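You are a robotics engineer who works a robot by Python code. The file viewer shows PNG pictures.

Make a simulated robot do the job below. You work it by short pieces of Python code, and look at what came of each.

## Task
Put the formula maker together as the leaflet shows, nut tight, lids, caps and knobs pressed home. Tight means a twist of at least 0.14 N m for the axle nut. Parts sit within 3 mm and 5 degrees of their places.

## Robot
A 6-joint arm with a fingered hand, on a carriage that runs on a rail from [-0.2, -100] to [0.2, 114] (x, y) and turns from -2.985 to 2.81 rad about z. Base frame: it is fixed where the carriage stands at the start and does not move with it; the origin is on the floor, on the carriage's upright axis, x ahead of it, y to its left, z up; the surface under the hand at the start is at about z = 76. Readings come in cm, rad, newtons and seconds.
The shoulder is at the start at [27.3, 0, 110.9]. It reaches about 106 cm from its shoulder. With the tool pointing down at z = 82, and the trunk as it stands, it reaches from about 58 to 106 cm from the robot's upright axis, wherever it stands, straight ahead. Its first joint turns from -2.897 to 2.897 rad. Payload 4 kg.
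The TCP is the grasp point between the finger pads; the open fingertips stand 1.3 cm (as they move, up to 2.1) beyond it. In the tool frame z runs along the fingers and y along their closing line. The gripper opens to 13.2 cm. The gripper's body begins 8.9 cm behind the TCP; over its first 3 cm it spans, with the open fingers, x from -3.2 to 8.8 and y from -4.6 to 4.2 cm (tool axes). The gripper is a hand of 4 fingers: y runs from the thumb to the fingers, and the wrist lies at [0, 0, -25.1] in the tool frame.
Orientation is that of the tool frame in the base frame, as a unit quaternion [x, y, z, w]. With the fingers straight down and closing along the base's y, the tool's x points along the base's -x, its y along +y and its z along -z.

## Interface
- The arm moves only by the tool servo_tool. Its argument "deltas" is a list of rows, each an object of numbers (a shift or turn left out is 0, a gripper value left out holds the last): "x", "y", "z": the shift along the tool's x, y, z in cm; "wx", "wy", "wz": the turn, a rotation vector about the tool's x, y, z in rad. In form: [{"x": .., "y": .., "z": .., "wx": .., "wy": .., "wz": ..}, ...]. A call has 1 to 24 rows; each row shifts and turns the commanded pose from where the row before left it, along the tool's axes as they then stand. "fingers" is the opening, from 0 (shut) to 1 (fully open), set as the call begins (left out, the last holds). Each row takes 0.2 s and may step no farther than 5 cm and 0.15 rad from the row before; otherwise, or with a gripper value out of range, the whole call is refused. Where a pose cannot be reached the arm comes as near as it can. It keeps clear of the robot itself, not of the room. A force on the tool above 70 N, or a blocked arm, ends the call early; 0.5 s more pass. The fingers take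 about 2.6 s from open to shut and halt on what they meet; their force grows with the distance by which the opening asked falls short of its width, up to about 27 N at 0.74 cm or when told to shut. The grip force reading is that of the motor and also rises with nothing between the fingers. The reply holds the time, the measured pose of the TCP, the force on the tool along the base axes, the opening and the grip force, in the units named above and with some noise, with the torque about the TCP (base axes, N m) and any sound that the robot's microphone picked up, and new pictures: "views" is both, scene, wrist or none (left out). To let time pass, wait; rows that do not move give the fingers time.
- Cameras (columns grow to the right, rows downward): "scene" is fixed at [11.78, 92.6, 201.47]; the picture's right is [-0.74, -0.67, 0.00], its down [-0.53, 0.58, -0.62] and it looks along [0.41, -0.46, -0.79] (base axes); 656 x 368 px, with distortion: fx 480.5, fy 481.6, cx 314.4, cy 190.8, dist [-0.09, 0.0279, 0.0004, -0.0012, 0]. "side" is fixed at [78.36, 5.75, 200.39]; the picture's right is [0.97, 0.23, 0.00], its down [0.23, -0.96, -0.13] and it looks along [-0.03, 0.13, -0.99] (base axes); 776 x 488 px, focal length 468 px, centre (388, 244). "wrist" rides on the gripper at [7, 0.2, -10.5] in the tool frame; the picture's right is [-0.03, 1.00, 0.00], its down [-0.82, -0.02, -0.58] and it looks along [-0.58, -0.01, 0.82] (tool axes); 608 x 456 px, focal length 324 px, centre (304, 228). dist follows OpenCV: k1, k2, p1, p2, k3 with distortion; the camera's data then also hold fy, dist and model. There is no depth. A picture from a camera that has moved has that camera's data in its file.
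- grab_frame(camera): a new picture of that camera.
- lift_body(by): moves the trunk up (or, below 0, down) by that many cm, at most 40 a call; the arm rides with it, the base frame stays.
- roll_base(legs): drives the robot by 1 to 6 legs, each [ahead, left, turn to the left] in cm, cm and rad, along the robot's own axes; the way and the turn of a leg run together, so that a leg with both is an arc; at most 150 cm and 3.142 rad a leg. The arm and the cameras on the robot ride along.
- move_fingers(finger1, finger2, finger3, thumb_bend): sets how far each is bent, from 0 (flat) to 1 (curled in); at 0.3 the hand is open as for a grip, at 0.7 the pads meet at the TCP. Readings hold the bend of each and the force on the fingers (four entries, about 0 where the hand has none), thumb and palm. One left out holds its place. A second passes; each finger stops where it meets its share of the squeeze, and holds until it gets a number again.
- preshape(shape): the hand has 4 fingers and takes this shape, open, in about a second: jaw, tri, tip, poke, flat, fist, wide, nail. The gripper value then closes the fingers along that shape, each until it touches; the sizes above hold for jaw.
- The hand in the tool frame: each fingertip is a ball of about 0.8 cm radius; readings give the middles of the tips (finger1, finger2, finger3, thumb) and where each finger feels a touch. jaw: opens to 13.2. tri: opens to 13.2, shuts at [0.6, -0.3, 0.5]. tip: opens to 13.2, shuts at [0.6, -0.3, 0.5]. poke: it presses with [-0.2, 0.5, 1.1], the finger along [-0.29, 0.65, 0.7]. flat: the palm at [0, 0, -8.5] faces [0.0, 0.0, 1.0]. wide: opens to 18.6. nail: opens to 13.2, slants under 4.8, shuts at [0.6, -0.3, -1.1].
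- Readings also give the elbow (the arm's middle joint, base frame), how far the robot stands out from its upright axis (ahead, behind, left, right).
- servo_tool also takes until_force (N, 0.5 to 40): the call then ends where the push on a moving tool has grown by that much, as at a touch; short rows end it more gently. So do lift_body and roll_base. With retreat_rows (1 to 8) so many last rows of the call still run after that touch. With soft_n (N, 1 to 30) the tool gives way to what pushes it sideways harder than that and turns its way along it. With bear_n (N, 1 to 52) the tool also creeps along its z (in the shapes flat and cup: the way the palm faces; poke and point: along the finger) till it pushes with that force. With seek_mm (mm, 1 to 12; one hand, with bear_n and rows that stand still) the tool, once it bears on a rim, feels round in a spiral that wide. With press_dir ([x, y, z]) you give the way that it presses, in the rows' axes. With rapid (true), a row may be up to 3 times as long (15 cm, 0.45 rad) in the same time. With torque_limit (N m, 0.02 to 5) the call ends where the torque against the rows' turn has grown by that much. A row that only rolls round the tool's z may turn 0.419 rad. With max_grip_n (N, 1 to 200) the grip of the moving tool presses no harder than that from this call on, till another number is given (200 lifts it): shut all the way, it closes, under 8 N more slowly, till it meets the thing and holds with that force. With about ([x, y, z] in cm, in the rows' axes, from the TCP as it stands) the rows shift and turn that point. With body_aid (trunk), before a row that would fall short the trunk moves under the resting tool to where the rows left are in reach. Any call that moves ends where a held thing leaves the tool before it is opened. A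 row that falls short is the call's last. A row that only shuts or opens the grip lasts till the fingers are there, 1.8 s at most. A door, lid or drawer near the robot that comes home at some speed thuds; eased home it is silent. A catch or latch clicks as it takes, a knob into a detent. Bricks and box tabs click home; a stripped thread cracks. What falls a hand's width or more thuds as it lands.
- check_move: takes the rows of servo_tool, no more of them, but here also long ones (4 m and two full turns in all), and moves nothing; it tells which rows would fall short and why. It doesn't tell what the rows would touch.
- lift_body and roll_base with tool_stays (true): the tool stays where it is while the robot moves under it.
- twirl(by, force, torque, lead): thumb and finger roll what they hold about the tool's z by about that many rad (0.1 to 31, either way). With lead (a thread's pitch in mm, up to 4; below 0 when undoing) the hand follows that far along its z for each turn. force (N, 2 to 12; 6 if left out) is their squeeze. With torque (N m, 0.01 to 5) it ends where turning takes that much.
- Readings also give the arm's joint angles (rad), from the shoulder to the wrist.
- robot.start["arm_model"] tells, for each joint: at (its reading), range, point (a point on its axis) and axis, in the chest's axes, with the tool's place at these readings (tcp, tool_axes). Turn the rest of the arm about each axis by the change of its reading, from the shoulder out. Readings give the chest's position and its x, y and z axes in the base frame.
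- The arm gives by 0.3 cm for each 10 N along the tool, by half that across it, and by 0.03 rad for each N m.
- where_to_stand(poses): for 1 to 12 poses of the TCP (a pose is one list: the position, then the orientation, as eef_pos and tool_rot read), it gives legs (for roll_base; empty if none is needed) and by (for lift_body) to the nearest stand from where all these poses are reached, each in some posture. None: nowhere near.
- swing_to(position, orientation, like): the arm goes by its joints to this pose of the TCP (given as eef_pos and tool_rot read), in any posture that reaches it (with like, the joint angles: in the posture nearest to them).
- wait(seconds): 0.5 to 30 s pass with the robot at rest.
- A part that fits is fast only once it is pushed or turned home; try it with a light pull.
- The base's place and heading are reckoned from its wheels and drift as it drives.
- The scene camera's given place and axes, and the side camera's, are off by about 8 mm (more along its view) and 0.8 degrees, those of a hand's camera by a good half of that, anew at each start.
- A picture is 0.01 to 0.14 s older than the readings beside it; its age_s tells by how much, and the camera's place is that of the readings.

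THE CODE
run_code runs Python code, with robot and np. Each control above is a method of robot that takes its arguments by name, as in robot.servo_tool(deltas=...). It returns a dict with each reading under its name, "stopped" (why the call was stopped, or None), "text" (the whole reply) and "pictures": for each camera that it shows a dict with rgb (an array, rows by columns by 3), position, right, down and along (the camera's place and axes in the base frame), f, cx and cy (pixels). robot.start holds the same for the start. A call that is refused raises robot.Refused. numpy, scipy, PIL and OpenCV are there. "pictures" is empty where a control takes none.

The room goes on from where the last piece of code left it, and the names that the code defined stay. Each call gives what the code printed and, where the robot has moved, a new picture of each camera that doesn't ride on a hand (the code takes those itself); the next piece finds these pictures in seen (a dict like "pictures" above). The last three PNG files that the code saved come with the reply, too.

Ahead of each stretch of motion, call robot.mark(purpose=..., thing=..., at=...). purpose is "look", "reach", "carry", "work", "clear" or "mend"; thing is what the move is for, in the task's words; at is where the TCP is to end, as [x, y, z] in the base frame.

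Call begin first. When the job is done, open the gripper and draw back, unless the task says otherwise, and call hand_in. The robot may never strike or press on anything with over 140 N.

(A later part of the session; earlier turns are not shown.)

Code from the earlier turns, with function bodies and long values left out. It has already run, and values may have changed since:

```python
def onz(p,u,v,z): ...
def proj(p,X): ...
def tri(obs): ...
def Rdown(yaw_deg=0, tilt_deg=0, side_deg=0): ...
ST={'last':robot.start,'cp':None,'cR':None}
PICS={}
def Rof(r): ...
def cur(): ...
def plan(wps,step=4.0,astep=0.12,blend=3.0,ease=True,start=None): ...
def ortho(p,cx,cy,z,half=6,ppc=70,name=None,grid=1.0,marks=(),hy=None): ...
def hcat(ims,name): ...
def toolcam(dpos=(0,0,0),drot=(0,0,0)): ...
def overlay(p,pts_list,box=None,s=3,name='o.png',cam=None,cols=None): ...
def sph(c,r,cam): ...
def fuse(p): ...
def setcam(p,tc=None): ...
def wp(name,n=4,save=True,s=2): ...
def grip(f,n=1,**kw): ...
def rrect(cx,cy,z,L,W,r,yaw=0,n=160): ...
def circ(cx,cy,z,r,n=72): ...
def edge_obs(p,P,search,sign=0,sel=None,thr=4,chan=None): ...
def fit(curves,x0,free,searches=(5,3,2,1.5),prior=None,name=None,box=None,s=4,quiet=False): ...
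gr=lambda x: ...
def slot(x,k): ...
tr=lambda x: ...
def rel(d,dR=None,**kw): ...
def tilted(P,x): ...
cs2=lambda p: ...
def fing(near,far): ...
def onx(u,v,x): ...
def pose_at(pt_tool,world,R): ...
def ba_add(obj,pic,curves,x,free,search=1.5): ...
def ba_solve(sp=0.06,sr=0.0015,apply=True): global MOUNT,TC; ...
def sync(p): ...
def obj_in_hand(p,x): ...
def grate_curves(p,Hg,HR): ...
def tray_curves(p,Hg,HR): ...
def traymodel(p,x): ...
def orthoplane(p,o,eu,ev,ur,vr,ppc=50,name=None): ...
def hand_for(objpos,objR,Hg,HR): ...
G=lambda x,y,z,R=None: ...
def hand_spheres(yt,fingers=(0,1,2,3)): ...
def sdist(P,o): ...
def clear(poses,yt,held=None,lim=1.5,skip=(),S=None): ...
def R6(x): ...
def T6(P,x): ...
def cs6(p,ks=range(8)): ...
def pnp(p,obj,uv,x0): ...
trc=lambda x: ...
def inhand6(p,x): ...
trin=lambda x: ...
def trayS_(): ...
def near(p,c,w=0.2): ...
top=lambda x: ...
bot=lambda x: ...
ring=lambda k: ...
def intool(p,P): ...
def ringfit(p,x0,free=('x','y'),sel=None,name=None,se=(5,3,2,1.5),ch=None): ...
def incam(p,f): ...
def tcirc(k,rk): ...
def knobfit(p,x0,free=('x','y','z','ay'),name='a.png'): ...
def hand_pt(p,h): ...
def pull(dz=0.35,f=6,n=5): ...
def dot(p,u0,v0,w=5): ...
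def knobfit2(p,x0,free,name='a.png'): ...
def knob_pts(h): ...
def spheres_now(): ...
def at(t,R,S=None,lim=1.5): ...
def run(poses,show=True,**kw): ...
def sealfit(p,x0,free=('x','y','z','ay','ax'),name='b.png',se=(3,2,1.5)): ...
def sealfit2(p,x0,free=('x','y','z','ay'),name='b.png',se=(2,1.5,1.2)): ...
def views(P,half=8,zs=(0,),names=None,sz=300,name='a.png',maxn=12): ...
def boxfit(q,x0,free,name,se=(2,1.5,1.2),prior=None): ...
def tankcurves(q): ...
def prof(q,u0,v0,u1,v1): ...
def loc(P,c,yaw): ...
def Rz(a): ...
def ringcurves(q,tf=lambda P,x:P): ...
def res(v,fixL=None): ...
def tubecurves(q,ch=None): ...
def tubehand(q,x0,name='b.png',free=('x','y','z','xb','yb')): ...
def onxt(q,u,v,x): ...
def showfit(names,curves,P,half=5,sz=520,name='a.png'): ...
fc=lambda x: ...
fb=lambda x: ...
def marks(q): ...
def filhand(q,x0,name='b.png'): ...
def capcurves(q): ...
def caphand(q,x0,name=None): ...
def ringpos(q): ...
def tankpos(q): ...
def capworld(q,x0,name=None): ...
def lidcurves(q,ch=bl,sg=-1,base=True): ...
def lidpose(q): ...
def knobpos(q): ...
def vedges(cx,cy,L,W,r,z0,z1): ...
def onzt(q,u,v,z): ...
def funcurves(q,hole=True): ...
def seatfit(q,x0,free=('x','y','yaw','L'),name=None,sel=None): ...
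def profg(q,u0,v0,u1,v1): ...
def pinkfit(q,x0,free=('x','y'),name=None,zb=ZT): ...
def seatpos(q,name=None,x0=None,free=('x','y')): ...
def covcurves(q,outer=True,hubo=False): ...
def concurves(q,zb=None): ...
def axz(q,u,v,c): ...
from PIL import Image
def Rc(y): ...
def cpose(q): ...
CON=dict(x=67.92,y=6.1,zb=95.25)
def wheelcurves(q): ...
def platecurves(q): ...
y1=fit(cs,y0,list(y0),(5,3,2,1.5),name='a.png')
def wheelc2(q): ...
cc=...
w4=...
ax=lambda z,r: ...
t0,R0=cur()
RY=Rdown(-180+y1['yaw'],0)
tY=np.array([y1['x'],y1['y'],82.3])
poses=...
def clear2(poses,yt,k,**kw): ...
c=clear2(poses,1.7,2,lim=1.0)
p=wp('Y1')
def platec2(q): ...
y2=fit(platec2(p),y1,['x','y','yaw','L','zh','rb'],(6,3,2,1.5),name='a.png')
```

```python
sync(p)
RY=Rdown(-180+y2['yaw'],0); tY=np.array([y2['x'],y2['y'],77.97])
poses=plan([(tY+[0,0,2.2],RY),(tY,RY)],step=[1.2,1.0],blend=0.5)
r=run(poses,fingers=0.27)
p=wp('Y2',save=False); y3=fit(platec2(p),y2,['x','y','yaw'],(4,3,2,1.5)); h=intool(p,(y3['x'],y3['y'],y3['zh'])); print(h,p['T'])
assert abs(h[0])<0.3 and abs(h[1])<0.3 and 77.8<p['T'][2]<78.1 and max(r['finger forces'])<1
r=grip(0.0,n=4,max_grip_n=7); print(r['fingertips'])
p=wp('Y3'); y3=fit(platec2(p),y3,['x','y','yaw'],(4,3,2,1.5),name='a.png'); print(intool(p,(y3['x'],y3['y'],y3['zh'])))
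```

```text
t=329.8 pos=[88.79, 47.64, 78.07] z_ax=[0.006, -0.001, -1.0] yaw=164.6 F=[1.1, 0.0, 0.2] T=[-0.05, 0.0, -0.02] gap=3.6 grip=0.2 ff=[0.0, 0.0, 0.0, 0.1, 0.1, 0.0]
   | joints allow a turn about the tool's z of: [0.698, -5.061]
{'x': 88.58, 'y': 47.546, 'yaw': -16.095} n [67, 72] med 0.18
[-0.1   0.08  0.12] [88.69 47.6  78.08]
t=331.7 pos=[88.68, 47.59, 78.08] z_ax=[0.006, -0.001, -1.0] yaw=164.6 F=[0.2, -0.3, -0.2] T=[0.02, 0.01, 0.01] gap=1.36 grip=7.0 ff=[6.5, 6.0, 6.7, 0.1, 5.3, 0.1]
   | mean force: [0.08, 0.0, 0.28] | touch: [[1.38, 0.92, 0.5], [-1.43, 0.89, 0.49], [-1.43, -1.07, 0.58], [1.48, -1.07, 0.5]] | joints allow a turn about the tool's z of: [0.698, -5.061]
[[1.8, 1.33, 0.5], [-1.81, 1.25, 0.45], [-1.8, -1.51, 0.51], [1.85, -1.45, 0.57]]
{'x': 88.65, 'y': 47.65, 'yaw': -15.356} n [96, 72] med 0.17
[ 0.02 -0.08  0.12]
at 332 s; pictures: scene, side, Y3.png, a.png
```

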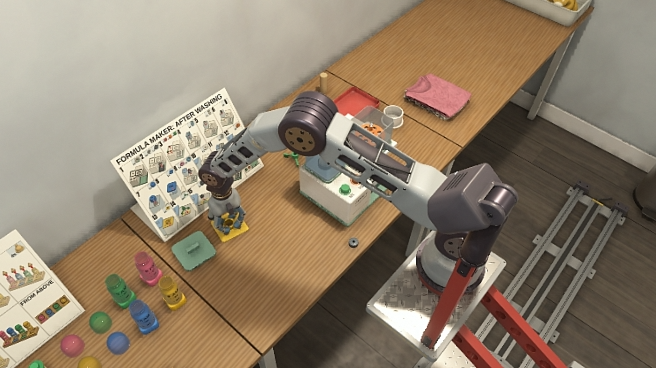

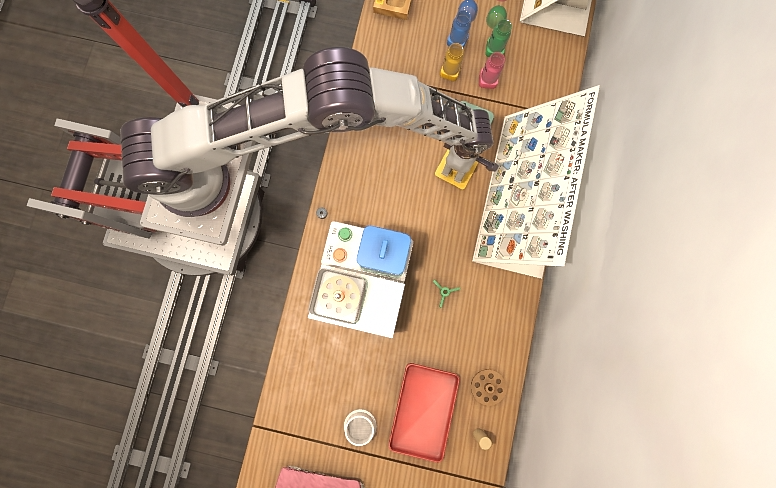

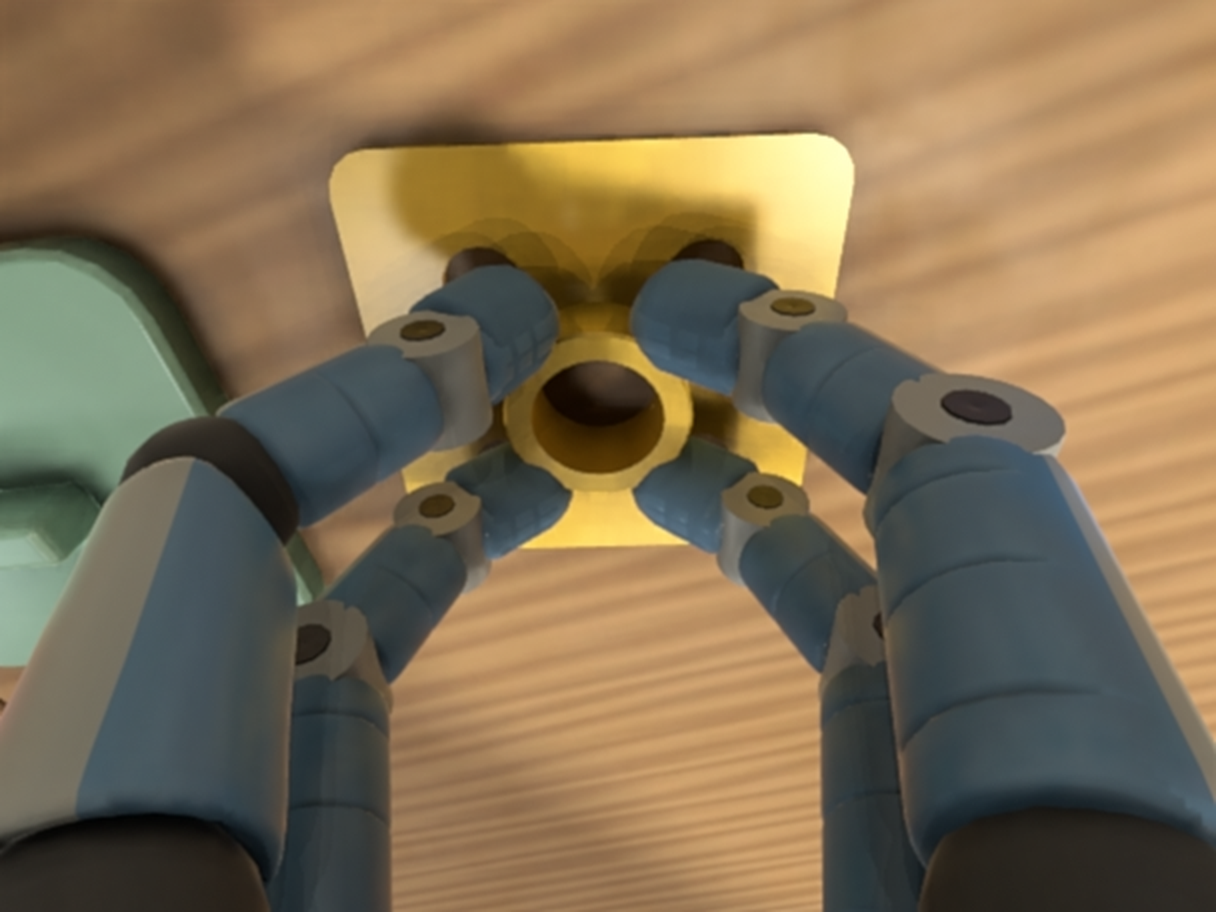

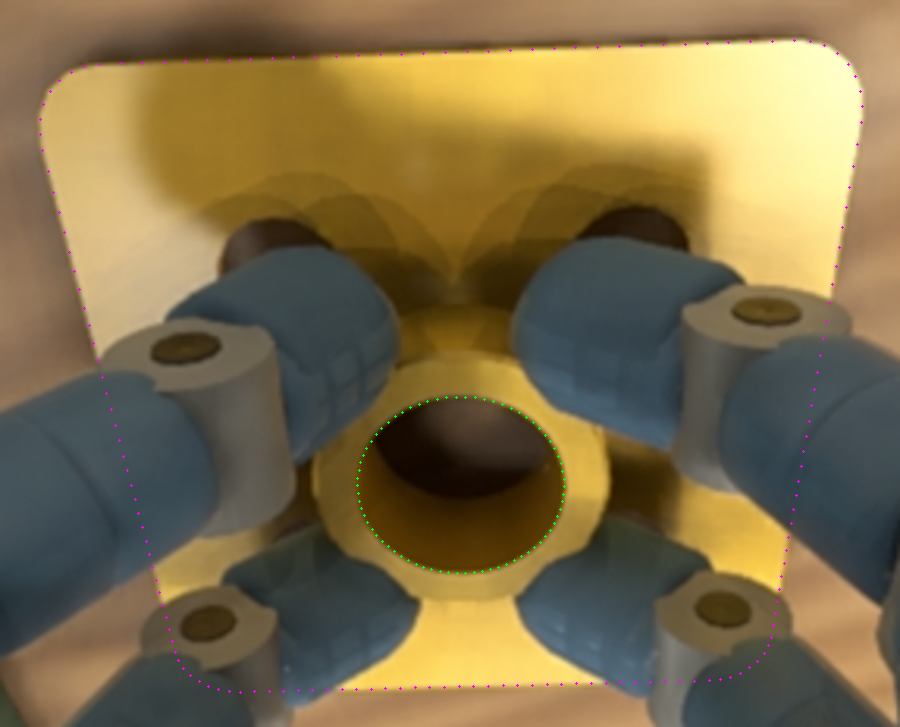

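```python
Hg=intool(p,(y3['x'],y3['y'],76.23)); HR=p['Q'].T@Rz(y3['yaw']); print(Hg)
heldY=np.c_[rrect(0,0,0.1,9.2,9.2,0.86,0,n=40)@HR.T+Hg,np.zeros(40)+0.15]
sync(p); t0,R0=cur()
tH,RH=hand_for((CON['x'],CON['y'],105.9),Rz(0),Hg,HR)
poses=plan([(t0+[0,0,3],R0),((79,35,105),Rz(-8)@HR.T),(tH+[2.0,6,5],RH),(tH,RH)],step=[1.5,4,4,2.5],blend=[1.5,10,4])
c=clear2(poses,1.4,1,held=heldY,lim=0.9); assert not c
robot.mark(purpose='carry',thing='yellow plate',at=[float(tH[0]),float(tH[1]),102.7])
r=run(poses)
p=wp('Y4'); c,eu=lidpose(p); print(c,eu)
def rimfit(q,sel,free=('x','y'),name='a.png',x0=None):
    return fit([dict(p=q,f=lambda x:rrect(x['x'],x['y'],x['z'],10.05,10.05,1.27,x['yaw']),sign=-1,thr=3,sel=sel)],x0 or dict(x=CON['x'],y=CON['y'],z=104.73,yaw=0),list(free),(4,3,2,1.5),name=name)
L=[rrect(CON['x'],CON['y'],104.73,10.05,10.05,1.27,0),rrect(CON['x'],CON['y'],104.73,9.6,9.6,1.05,0),rrect(c[0],c[1],c[2]+0.24,9.19,9.19,0.86,eu[2]),circ(c[0],c[1],c[2]+1.73,1.25)]
overlay(p,L,(130,10,470,300),4.5,'a.png')
```

```text
[ 0.01 -0.08  1.85]
clearance 18 rows {}
t=336.2 pos=[68.19, 5.97, 107.65] z_ax=[-0.002, 0.002, -1.0] yaw=-179.9 F=[-1.0, 0.3, -0.9] T=[0.01, -0.02, 0.0] gap=1.41 grip=7.5 ff=[7.1, 6.4, 7.5, 0.1, 6.5, 0.0]
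   | touch: [[1.52, 0.88, 0.52], [-1.44, 0.98, 0.5], [-1.51, -1.07, 0.52], [1.5, -1.12, 0.55]] | joints allow a turn about the tool's z of: [1.745, -4.014]
[ 68.1    6.07 105.85] [0.04 0.42 0.04]
at 336 s; pictures: scene, side, Y4.png, a.png
```

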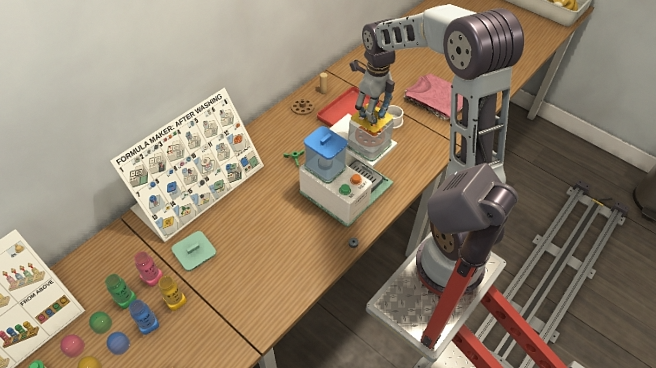

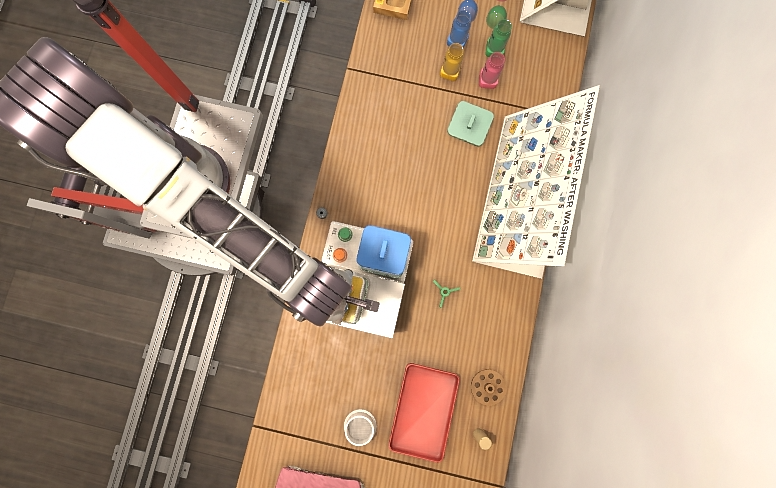

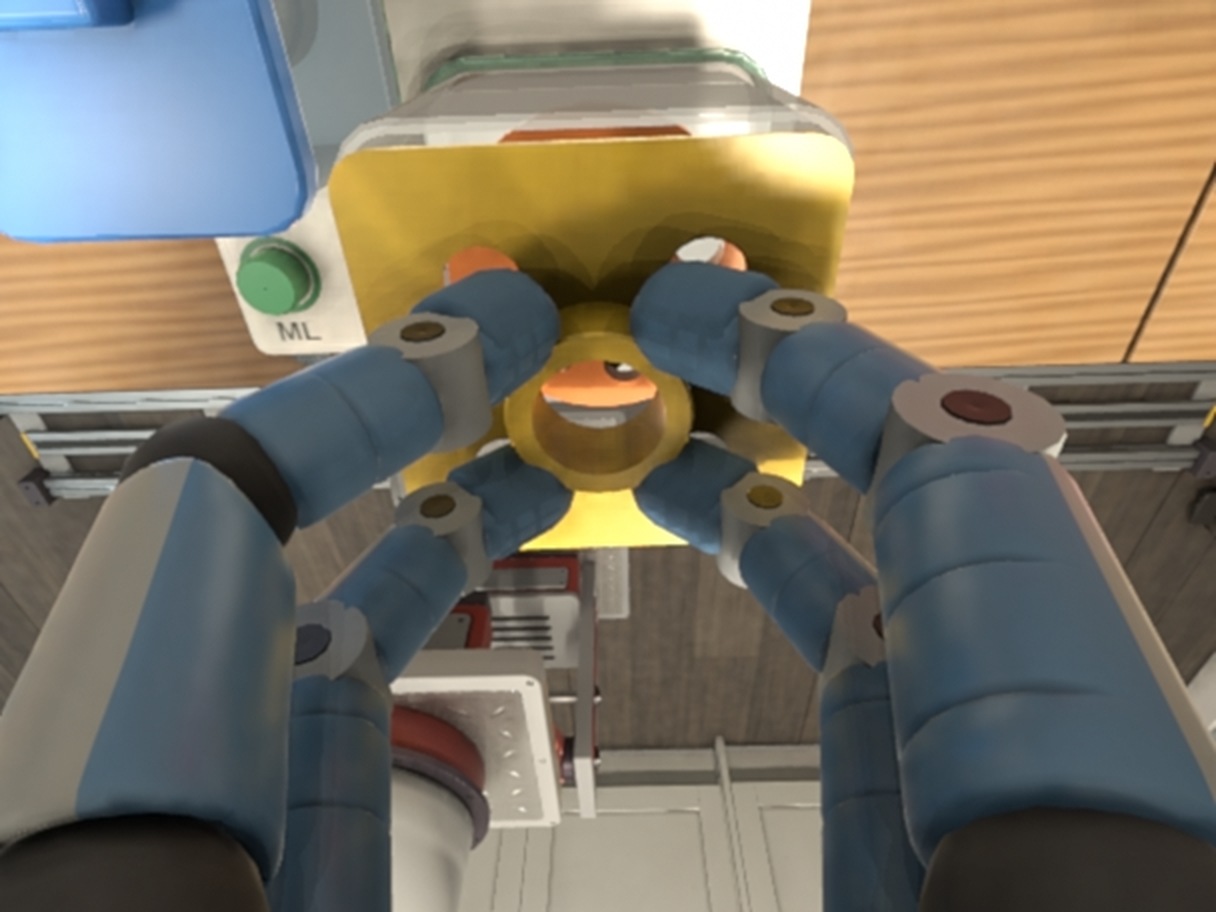

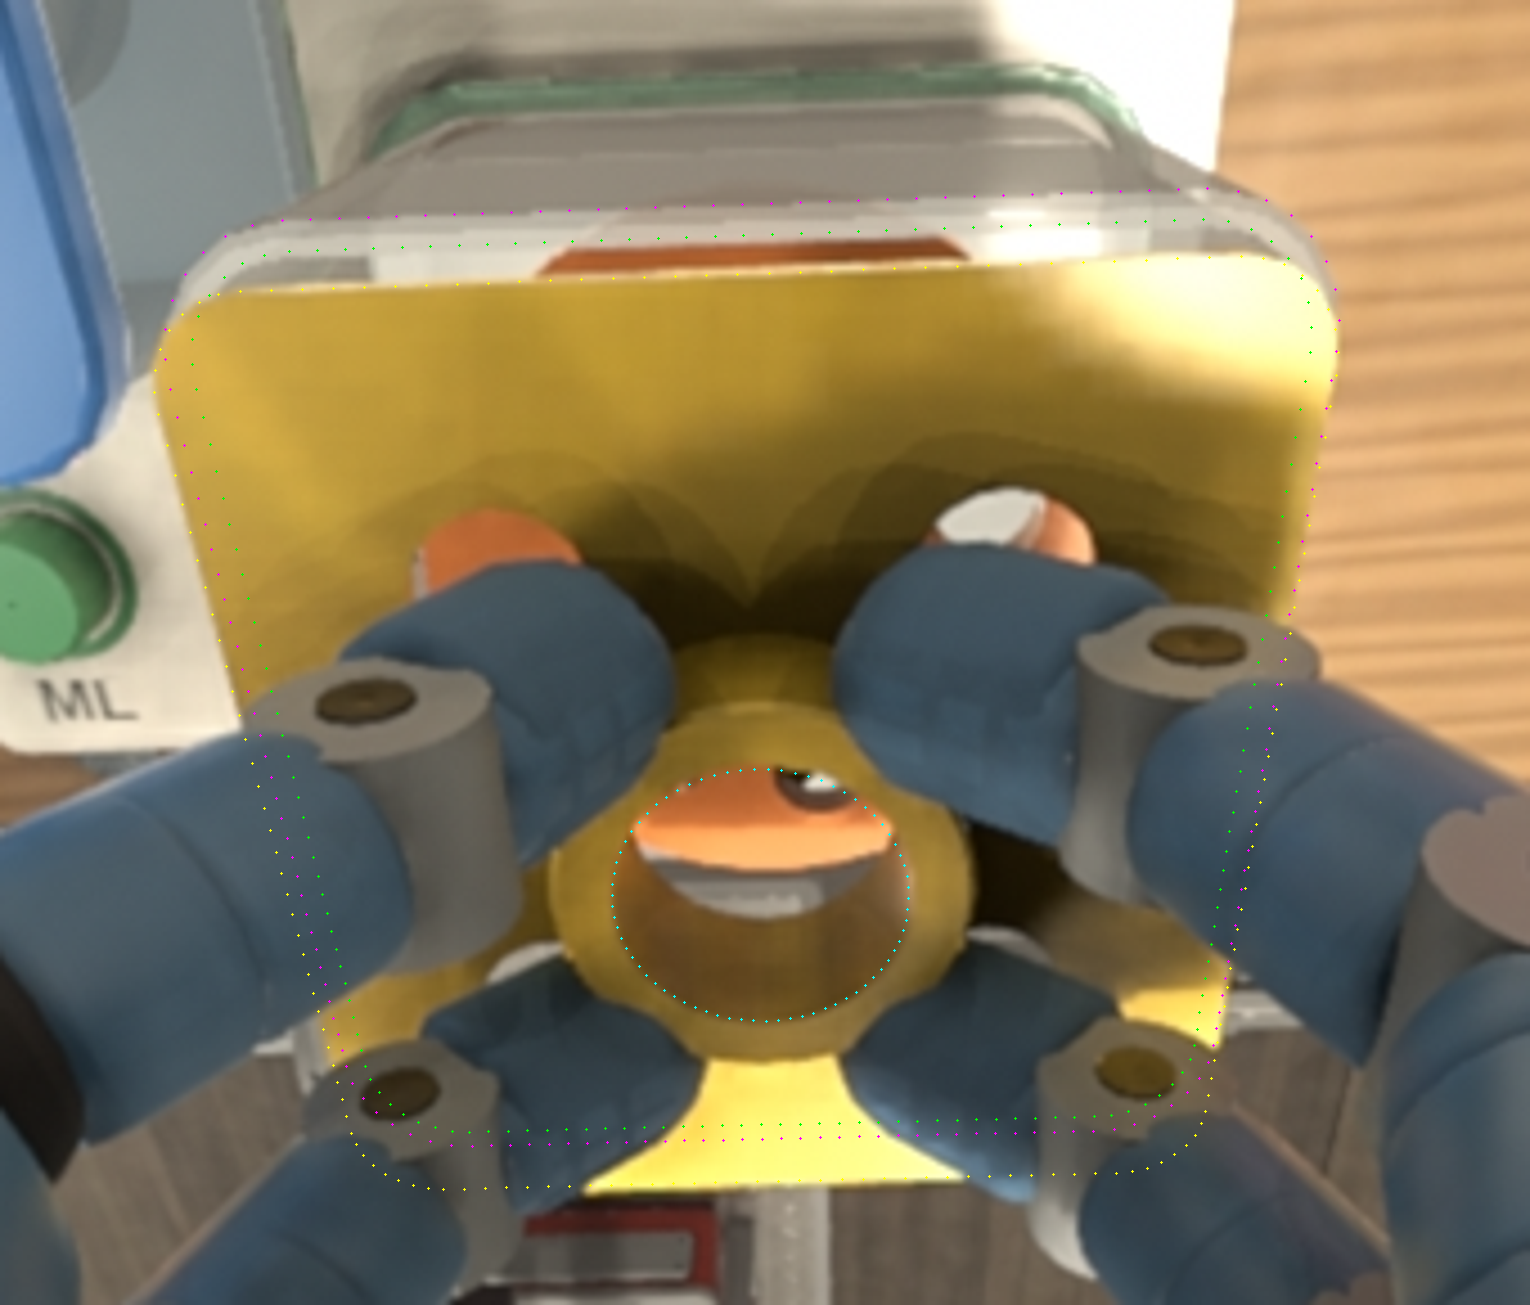

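```python
sync(p)
t1,RH=hand_for((67.91,6.06,105.2),Rz(0),Hg,HR)
poses=[(t1+[0,0,0.3],RH),(t1,RH)]+[(t1-[0,0,d],RH) for d in np.linspace(0.3,4.3,13)]
print(len(poses),poses[-1][0])
r=run(poses,until_force=2.5)
p=wp('Y5'); print(lidpose(p),p['T']); print(r['fingertips'])
```

```text
15 [ 67.89   5.98 102.75]
t=339.6 pos=[67.96, 6.12, 102.76] z_ax=[0.01, 0.0, -1.0] yaw=-180.0 F=[-0.4, 0.0, -0.2] T=[-0.01, -0.03, 0.05] gap=1.42 grip=6.9 ff=[7.6, 6.5, 8.3, 0.1, 6.3, 0.0]
   | touch: [[1.57, 0.88, 0.55], [-1.38, 0.97, 0.54], [-1.5, -1.08, 0.54], [1.5, -1.07, 0.52]] | joints allow a turn about the tool's z of: [1.745, -4.014]
(array([ 67.97,   6.16, 100.94]), array([-0.02, -0.23, -0.01])) [ 67.94   6.08 102.8 ]
[[1.8, 1.33, 0.5], [-1.81, 1.25, 0.45], [-1.81, -1.49, 0.53], [1.85, -1.45, 0.57]]
at 340 s; pictures: scene, side, Y5.png
```

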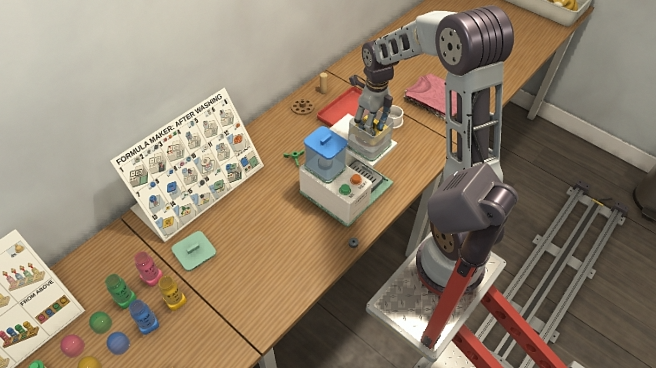

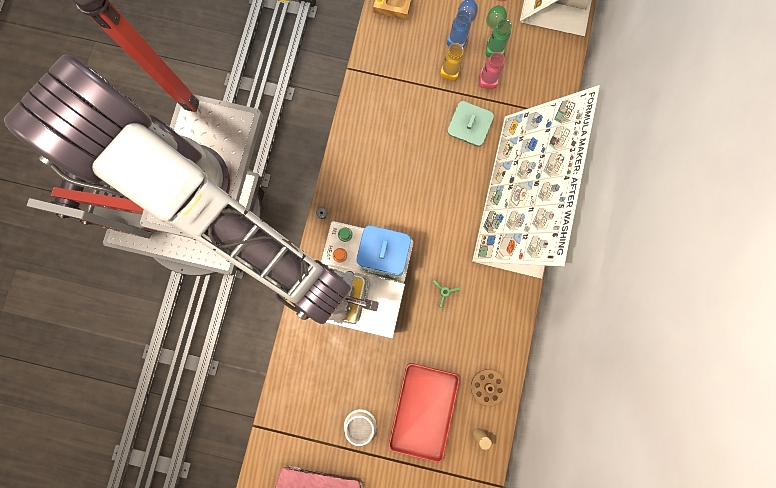

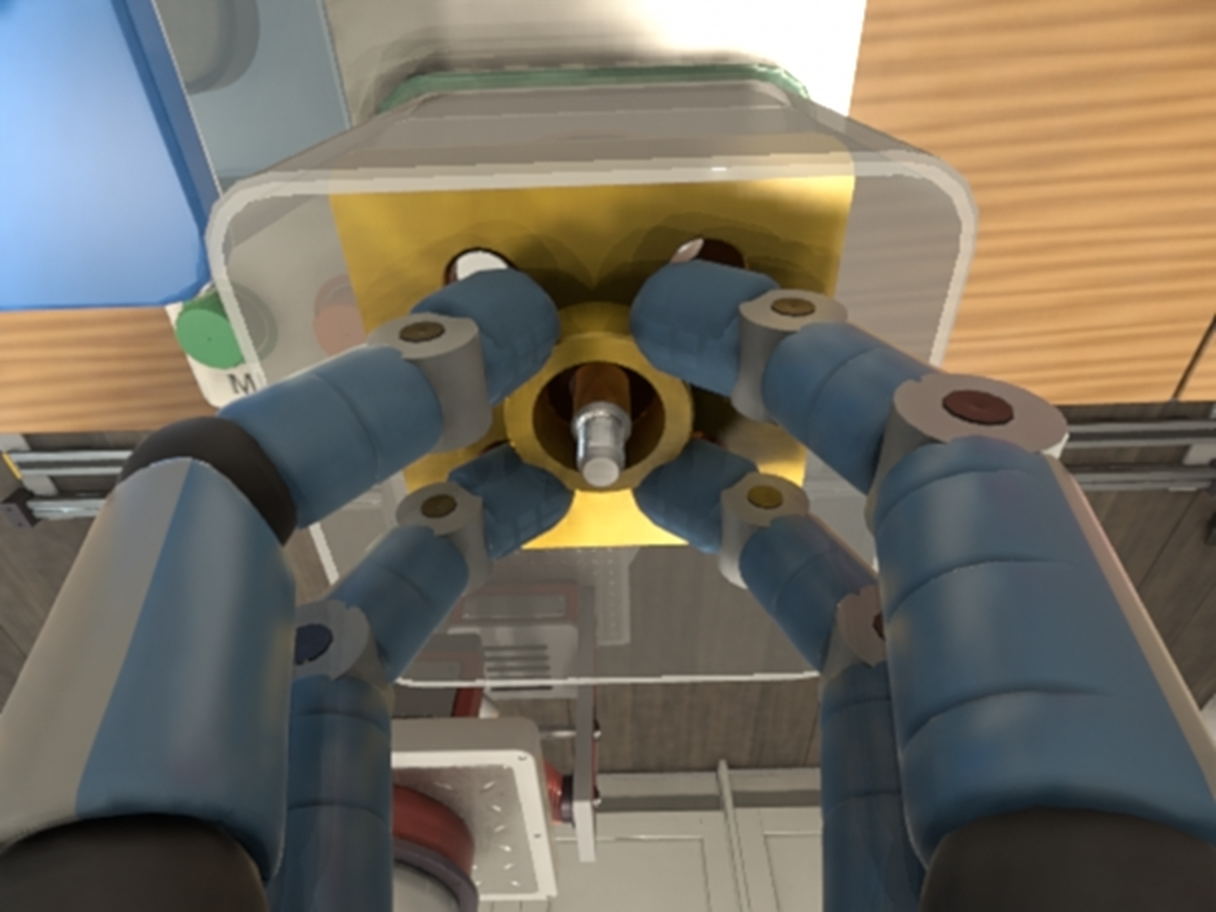

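```python
sync(p); t0,R0=cur()
robot.mark(purpose='clear',thing='yellow plate',at=[67.9,6.0,108.0])
t1=t0+[0,-0.08,0]
r=run([(t1,R0)]*3,fingers=0.16); print(r['fingertips'])
p=wp('Y6')
```

```text
t=341.3 pos=[68.08, 6.0, 102.85] z_ax=[0.01, 0.0, -1.0] yaw=-180.0 F=[-0.2, 0.8, -0.1] T=[0.01, 0.03, -0.02] gap=2.15 grip=0.0 ff=[0.5, 0.4, 0.1, 0.0, 0.0, 0.1]
   | mean force: [-0.02, 0.03, -0.23] | touch: [[1.77, 4.6, -1.86], [-1.8, 4.54, -1.8], -, -] | joints allow a turn about the tool's z of: [1.745, -4.014]
[[1.85, 1.8, 0.53], [-1.78, 1.68, 0.57], [-1.83, -1.87, 0.57], [1.91, -1.8, 0.48]]
at 341 s; pictures: scene, side, Y6.png
```

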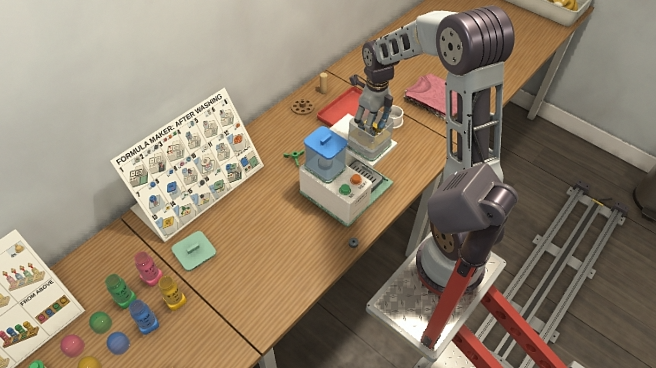

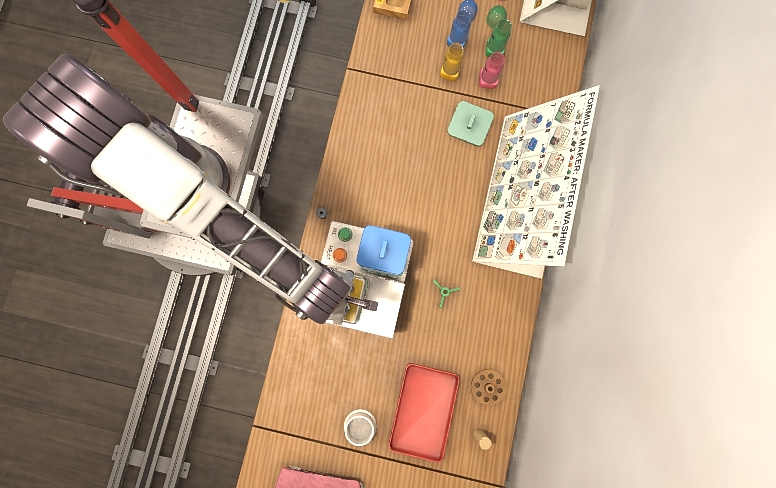

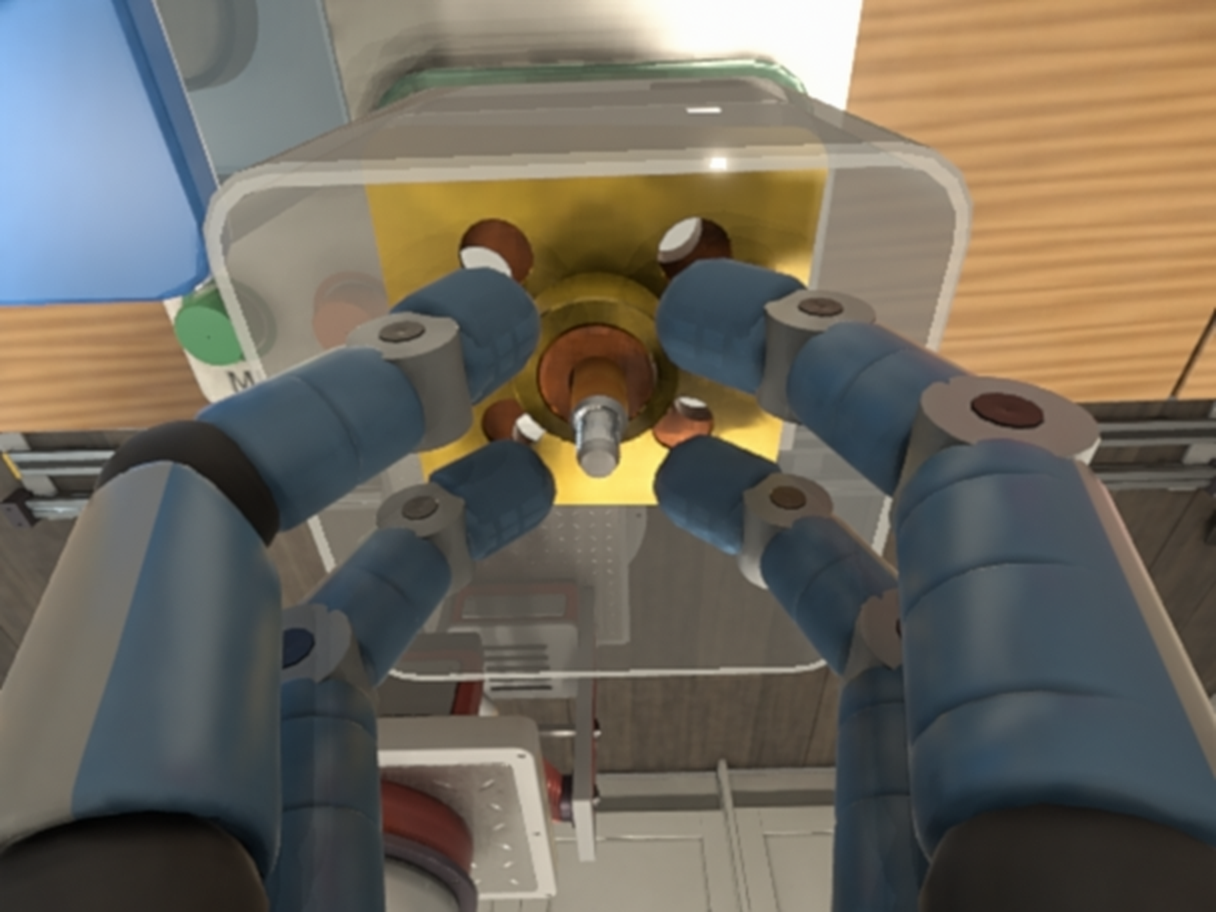

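```python
y5=fit([dict(p=p,f=lambda x:rrect(x['x'],x['y'],x['zd'],9.19,9.19,0.86,x['yaw']),chan=[0.5,0.5,-1],sign=-1,thr=4)],dict(x=67.95,y=6.1,zd=99.55,yaw=0),['x','y','zd','yaw'],(5,3,2,1.5))
L=[rrect(y5['x'],y5['y'],y5['zd'],9.19,9.19,0.86,y5['yaw']),circ(y5['x'],y5['y'],y5['zd']+1.49,1.7),circ(y5['x'],y5['y'],101.25,1.13)]
overlay(p,L,(160,60,440,270),5,'a.png')
views([92.4,13.6,78],half=5.5,sz=290,name='b.png')
I=Image.open('b.png'); print(I.size)
```

```text
{'x': 67.982, 'y': 6.153, 'zd': 99.56, 'yaw': -1.712} n [64] med 0.24
67
(1740, 3480)
at 341 s; pictures: a.png
```

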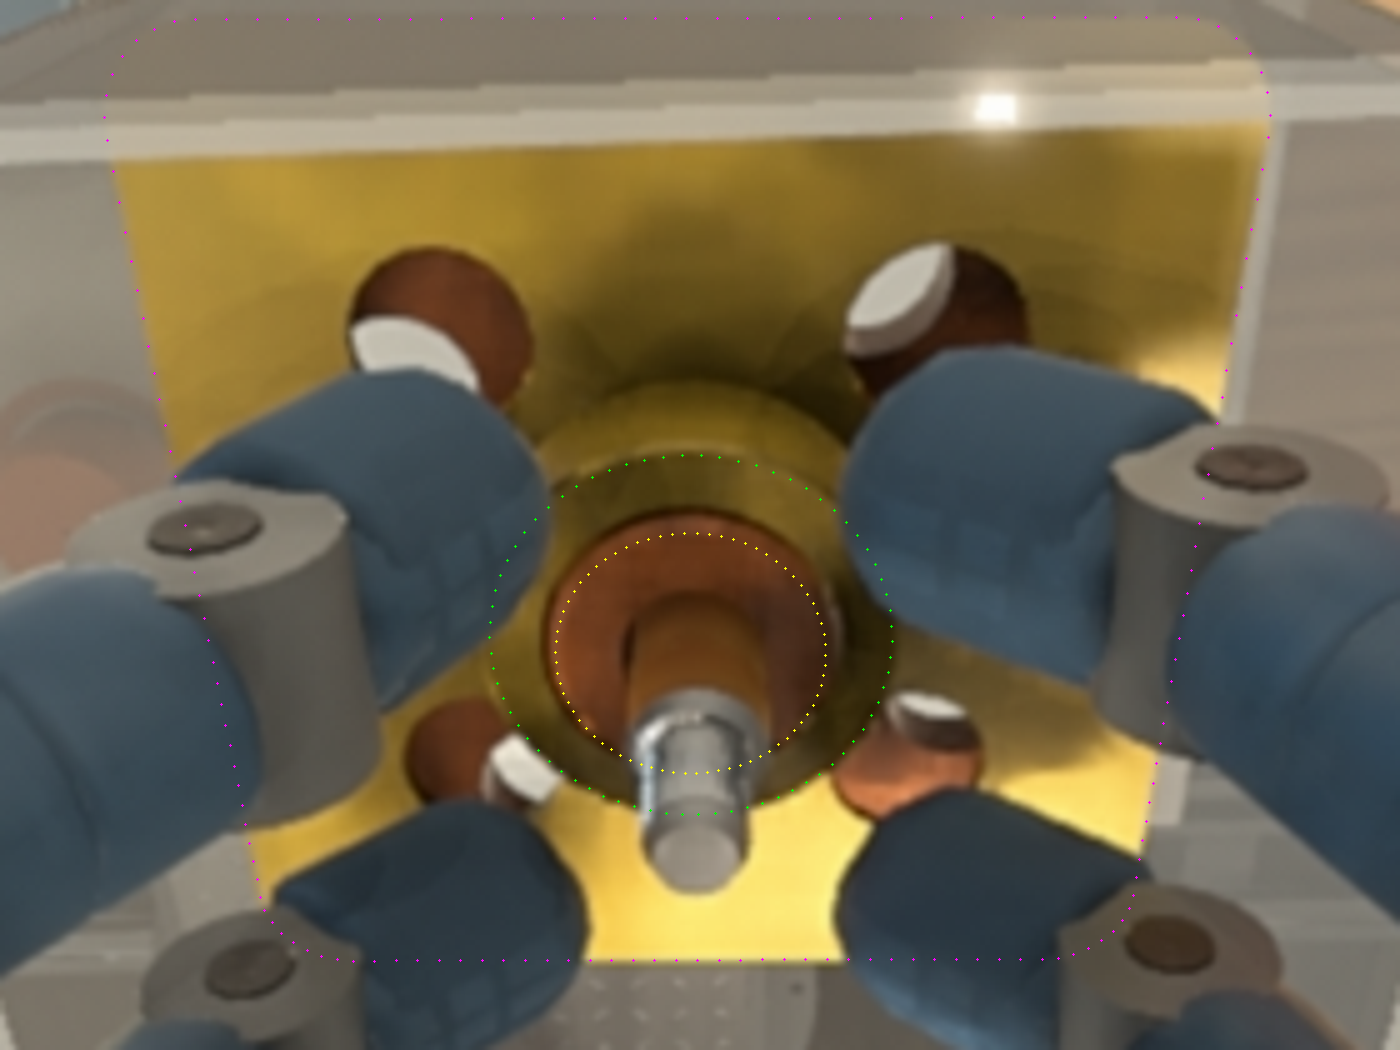

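```python
P=np.array([92.4,13.6,78]); ns=[]
for k,q in PICS.items():
    d=P-q['position']; z=d@q['along']
    if z<3 or np.linalg.norm(d)>60: continue
    uv=proj(q,P[None])[0]; h,w=q['rgb'].shape[:2]
    if not(25<uv[0]<w-25 and 25<uv[1]<h-25): continue
    r=int(q['f']*5/z); sub=q['rgb'][max(0,int(uv[1])-r):int(uv[1])+r,max(0,int(uv[0])-r):int(uv[0])+r].astype(float)
    g=((sub[...,1]>sub[...,0]+12)&(sub[...,1]>sub[...,2]+25)).mean()
    if g>0.03: ns.append((np.linalg.norm(d),k,g))
ns.sort(); print(ns)
views(P,half=5.5,sz=290,name='b.png',names=[k for _,k,_ in ns[:18]])
```

```text
[(np.float64(36.25888101588611), 'T6', np.float64(0.04095784023668639)), (np.float64(36.46382018567399), 'U6', np.float64(0.06000369822485207)), (np.float64(36.72782658807855), 'U7', np.float64(0.060169165705497886)), (np.float64(37.171350742389315), 'T5', np.float64(0.03546712802768166)), (np.float64(37.273440640753115), 'F5', np.float64(0.11755094194540561)), (np.float64(37.46457468448459), 'K7', np.float64(0.113)), (np.float64(37.58466589658327), 'K6', np.float64(0.1167)), (np.float64(37.730981871185726), 'U5', np.float64(0.1139)), (np.float64(37.837958104708754), 'U8', np.float64(0.1171)), (np.float64(37.94482982857545), 'm7', np.float64(0.08111203665139526)), (np.float64(38.42396957675485), 'K5', np.float64(0.12838400666389005)), (np.float64(38.50279198544305), 'T4', np.float64(0.03363182007496876)), (np.float64(39.91068691282174), 'U4', np.float64(0.12811226799456768)), (np.float64(40.04918471852498), 'B6', np.float64(0.11991965973534971)), (np.float64(40.17759601134034), 't4', np.float64(0.0301)), (np.float64(40.55430953522015), 'P5', np.float64(0.135423197492163)), (np.float64(40.64049279339023), 'B5', np.float64(0.11306710775047259)), (np.float64(40.684309147731256), 'K8', np.float64(0.1301984877126654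)), (np.float64(40.70882847677542), 'F6', np.float64(0.1316162570888469)), (np.float64(41.00354703051781), 'K4', np.float64(0.1332703213610586)), (np.float64(41.1036147825283), 'V1', np.float64(0.13530864197530865)), (np.float64(41.734732194237175), 'P4', np.float64(0.12852979600040196)), (np.float64(41.80512000725439), 't6', np.float64(0.11362745098039216)), (np.float64(41.920594006464505), 'm8', np.float64(0.07583953121478476)), (np.float64(42.23225613188052), 'P7', np.float64(0.11731739211657015)), (np.float64(42.40877773247433), 'B4', np.float64(0.09349173553719008)), (np.float64(42.758675934390894), 't1', np.float64(0.05442176870748299)), (np.float64(43.1606714848197), 'B7', np.float64(0.12939426717144403)), (np.float64(44.56543851659683), 'F4', np.float64(0.1302437641723356)), (np.float64(48.43524852287495), 'w2', np.float64(0.05486685032139577)), (np.float64(59.990254407023635), 'T1', np.float64(0.11706555671175858))]
18
at 341 s; pictures: b.png
```

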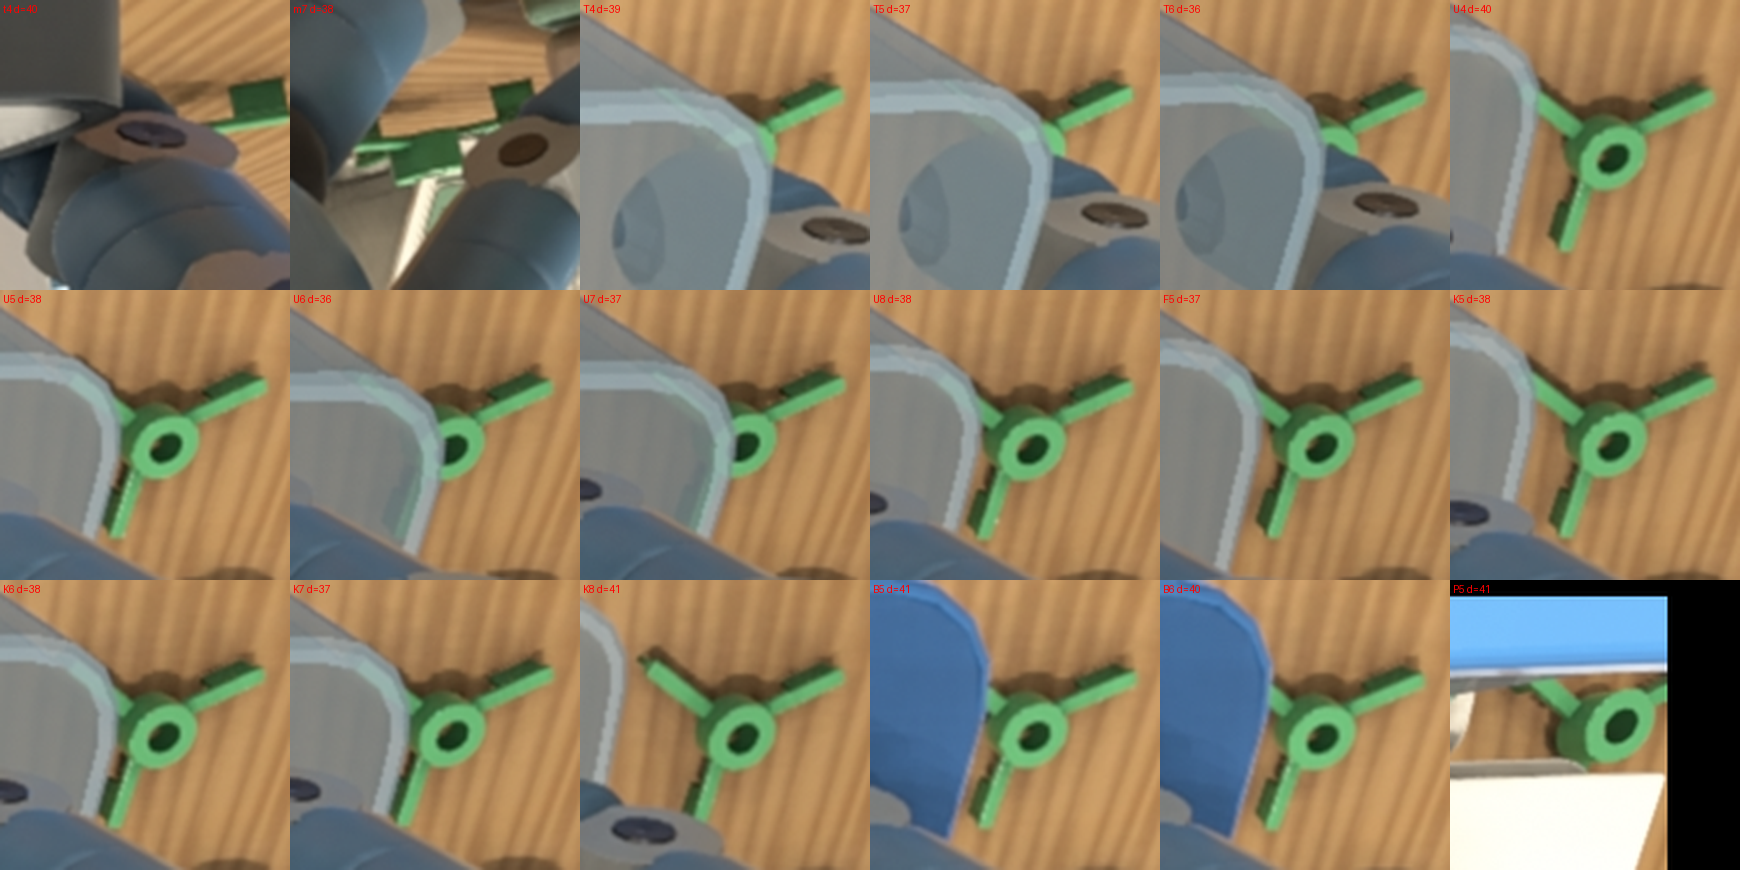

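```python
ims=[]; BX={}
for k in ['K8','B7','t6','m7','m8','w2']:
    q=PICS[k]; z=(P-q['position'])@q['along']; uv=proj(q,P[None])[0]; r=int(q['f']*5.8/z)+1; u,v=int(uv[0]),int(uv[1])
    BX[k]=(u-r,v-r,2*r/560); ims.append(Image.fromarray(q['rgb']).crop((u-r,v-r,u+r,v+r)).resize((560,560),Image.LANCZOS)); print(k,BX[k],q['position'].round(1))
O=Image.new('RGB',(1680,1120))
for i,I in enumerate(ims): O.paste(I,((i%3)*560,(i//3)*560))
O.save('a.png')
```

```text
K8 (410, 63, 0.19285714285714287) [ 75.5  24.6 113.4]
B7 (401, 66, 0.18214285714285713) [ 75.   24.9 115.9]
t6 (-11, 38, 0.21428571428571427) [ 68.9 -17.7  92.7]
m7 (55, 203, 0.20714285714285716) [ 72.8 -18.7  81.6]
m8 (-24, 75, 0.21428571428571427) [ 66.7 -17.4  89.6]
w2 (293, 187, 0.14285714285714285) [ 64.5  10.  117.4]
at 341 s; pictures: a.png
```

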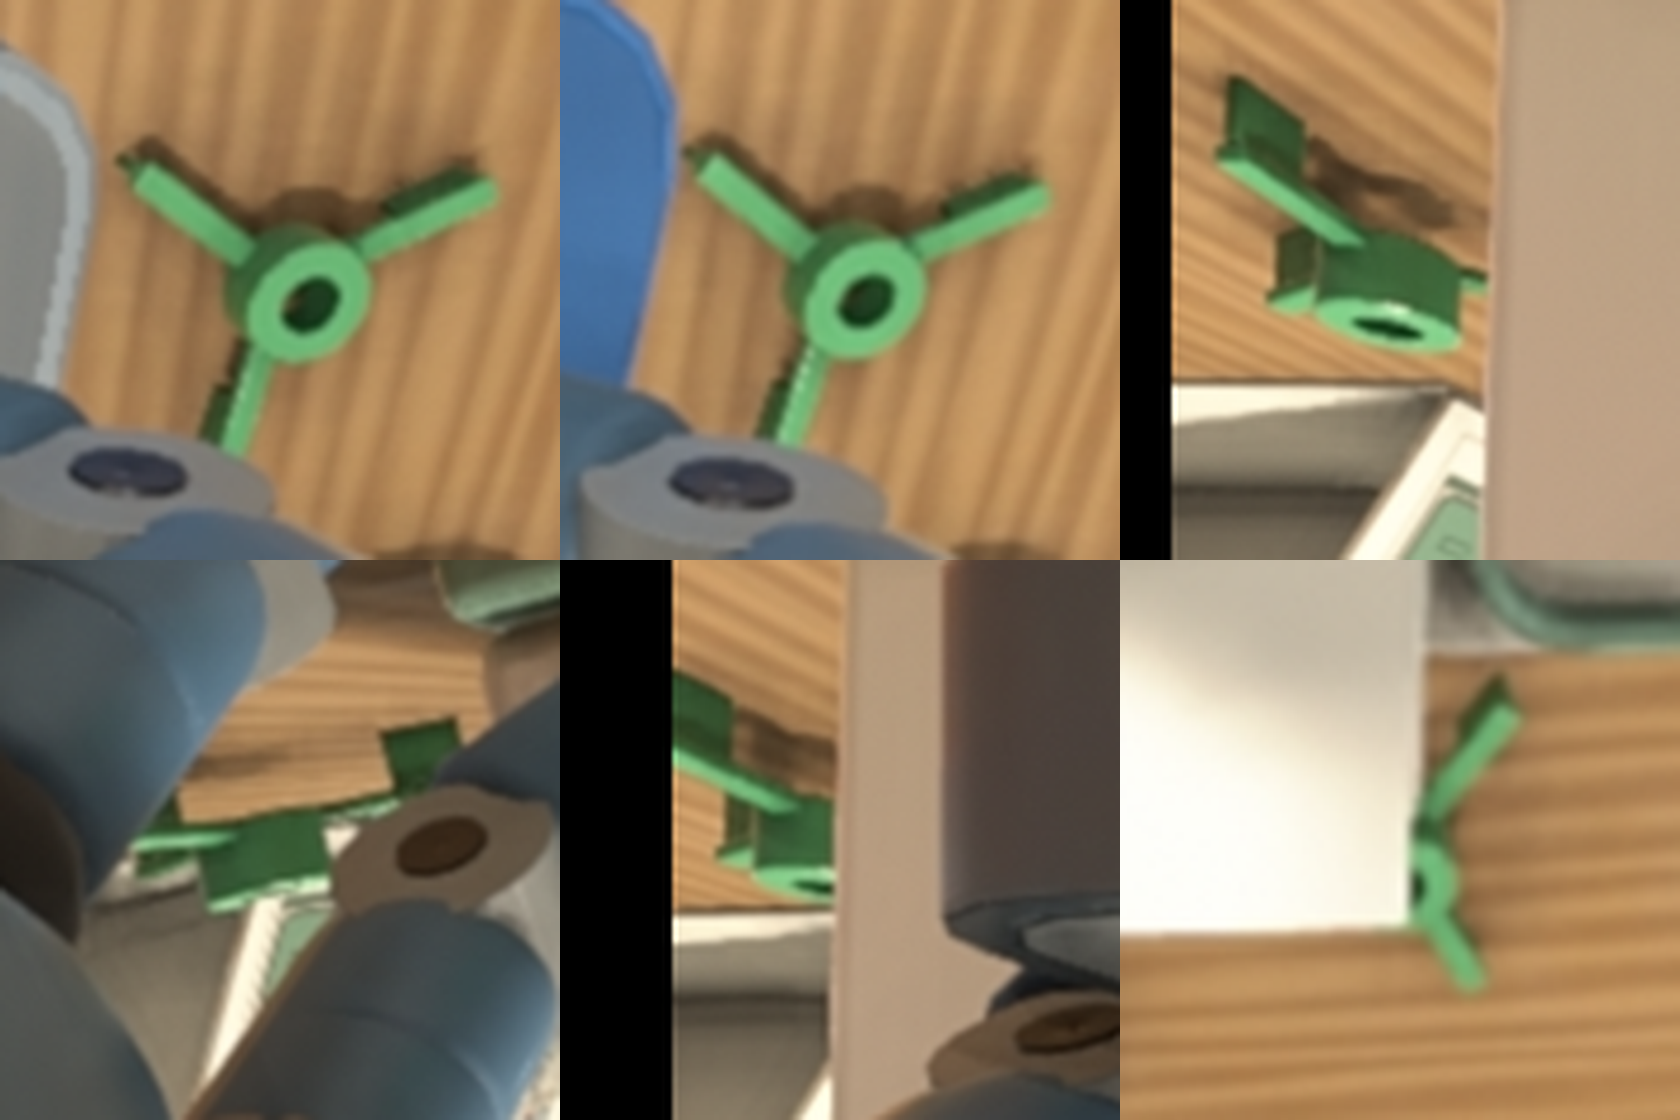

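```python
def px(k,u,v):
    i=['K8','B7','t6','m7','m8','w2'].index(k); a,b,s=BX[k]; return PICS[k],a+(u-(i%3)*560)*s,b+(v-(i//3)*560)*s
H,e=tri([px('K8',311,300),px('B7',866,299),px('t6',1388,326),px('m8',822,884)]); print(H,e)
A1,e=tri([px('K8',492,189),px('B7',1046,194),px('t6',1224,160)]); print(A1,e)
A2,e=tri([px('K8',143,173),px('B7',705,163),px('w2',1512,708)]); print(A2,e)
for A in (A1,A2): print(np.degrees(np.arctan2(*(A-H)[1::-1])),np.linalg.norm((A-H)[:2]))
for uv in [(492,189),(143,173),(236,450)]:
    A=onz(*px('K8',*uv),78.2); print(A,np.degrees(np.arctan2(*(A-H)[1::-1])),np.linalg.norm((A-H)[:2]))
def stirmodel(x,y,z0,yaw,r=1.13,hb=1.6,ht=3.1,ha=1.9,R=4.2):
    L=[circ(x,y,z0+ht,r),circ(x,y,z0+ht,0.57),circ(x,y,z0+hb,r)]
    for k in range(3):
        a=np.radians(yaw+120*k); u=np.array([np.cos(a),np.sin(a),0]); n=np.array([-np.sin(a),np.cos(a),0]); c=np.array([x,y,z0])
        t=np.linspace(r,R,14)[:,None]
        L.append(np.vstack([c+t*u+0.25*n+[0,0,ha],c+t*u-0.25*n+[0,0,ha],c+np.linspace(2.7,R,6)[:,None]*u]))
    return L
showfit(['K8','t6','m7'],stirmodel(H[0],H[1],H[2]-3.1,4),H-[0,0,1.3],half=5.5,sz=580)
```

```text
[92.65 13.53 78.93] [0.03, 0.08, 0.01, 0.06]
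[97.64 14.74 74.9 ] [0.33, 0.14, 0.46]
[89.13 15.83 77.81] [0.05, 0.13, 0.08]
13.682738408917961 5.141053288452664
146.7756156594428 4.201812070843393
[96.04 15.4  78.2 ] 28.847537669713134 3.877222090911982
[89.01 15.88 78.2 ] 147.11760937693478 4.327271684181819
[92.28 10.03 78.2 ] -96.0750630253744 3.5230565663244175
at 341 s; pictures: a.png
```

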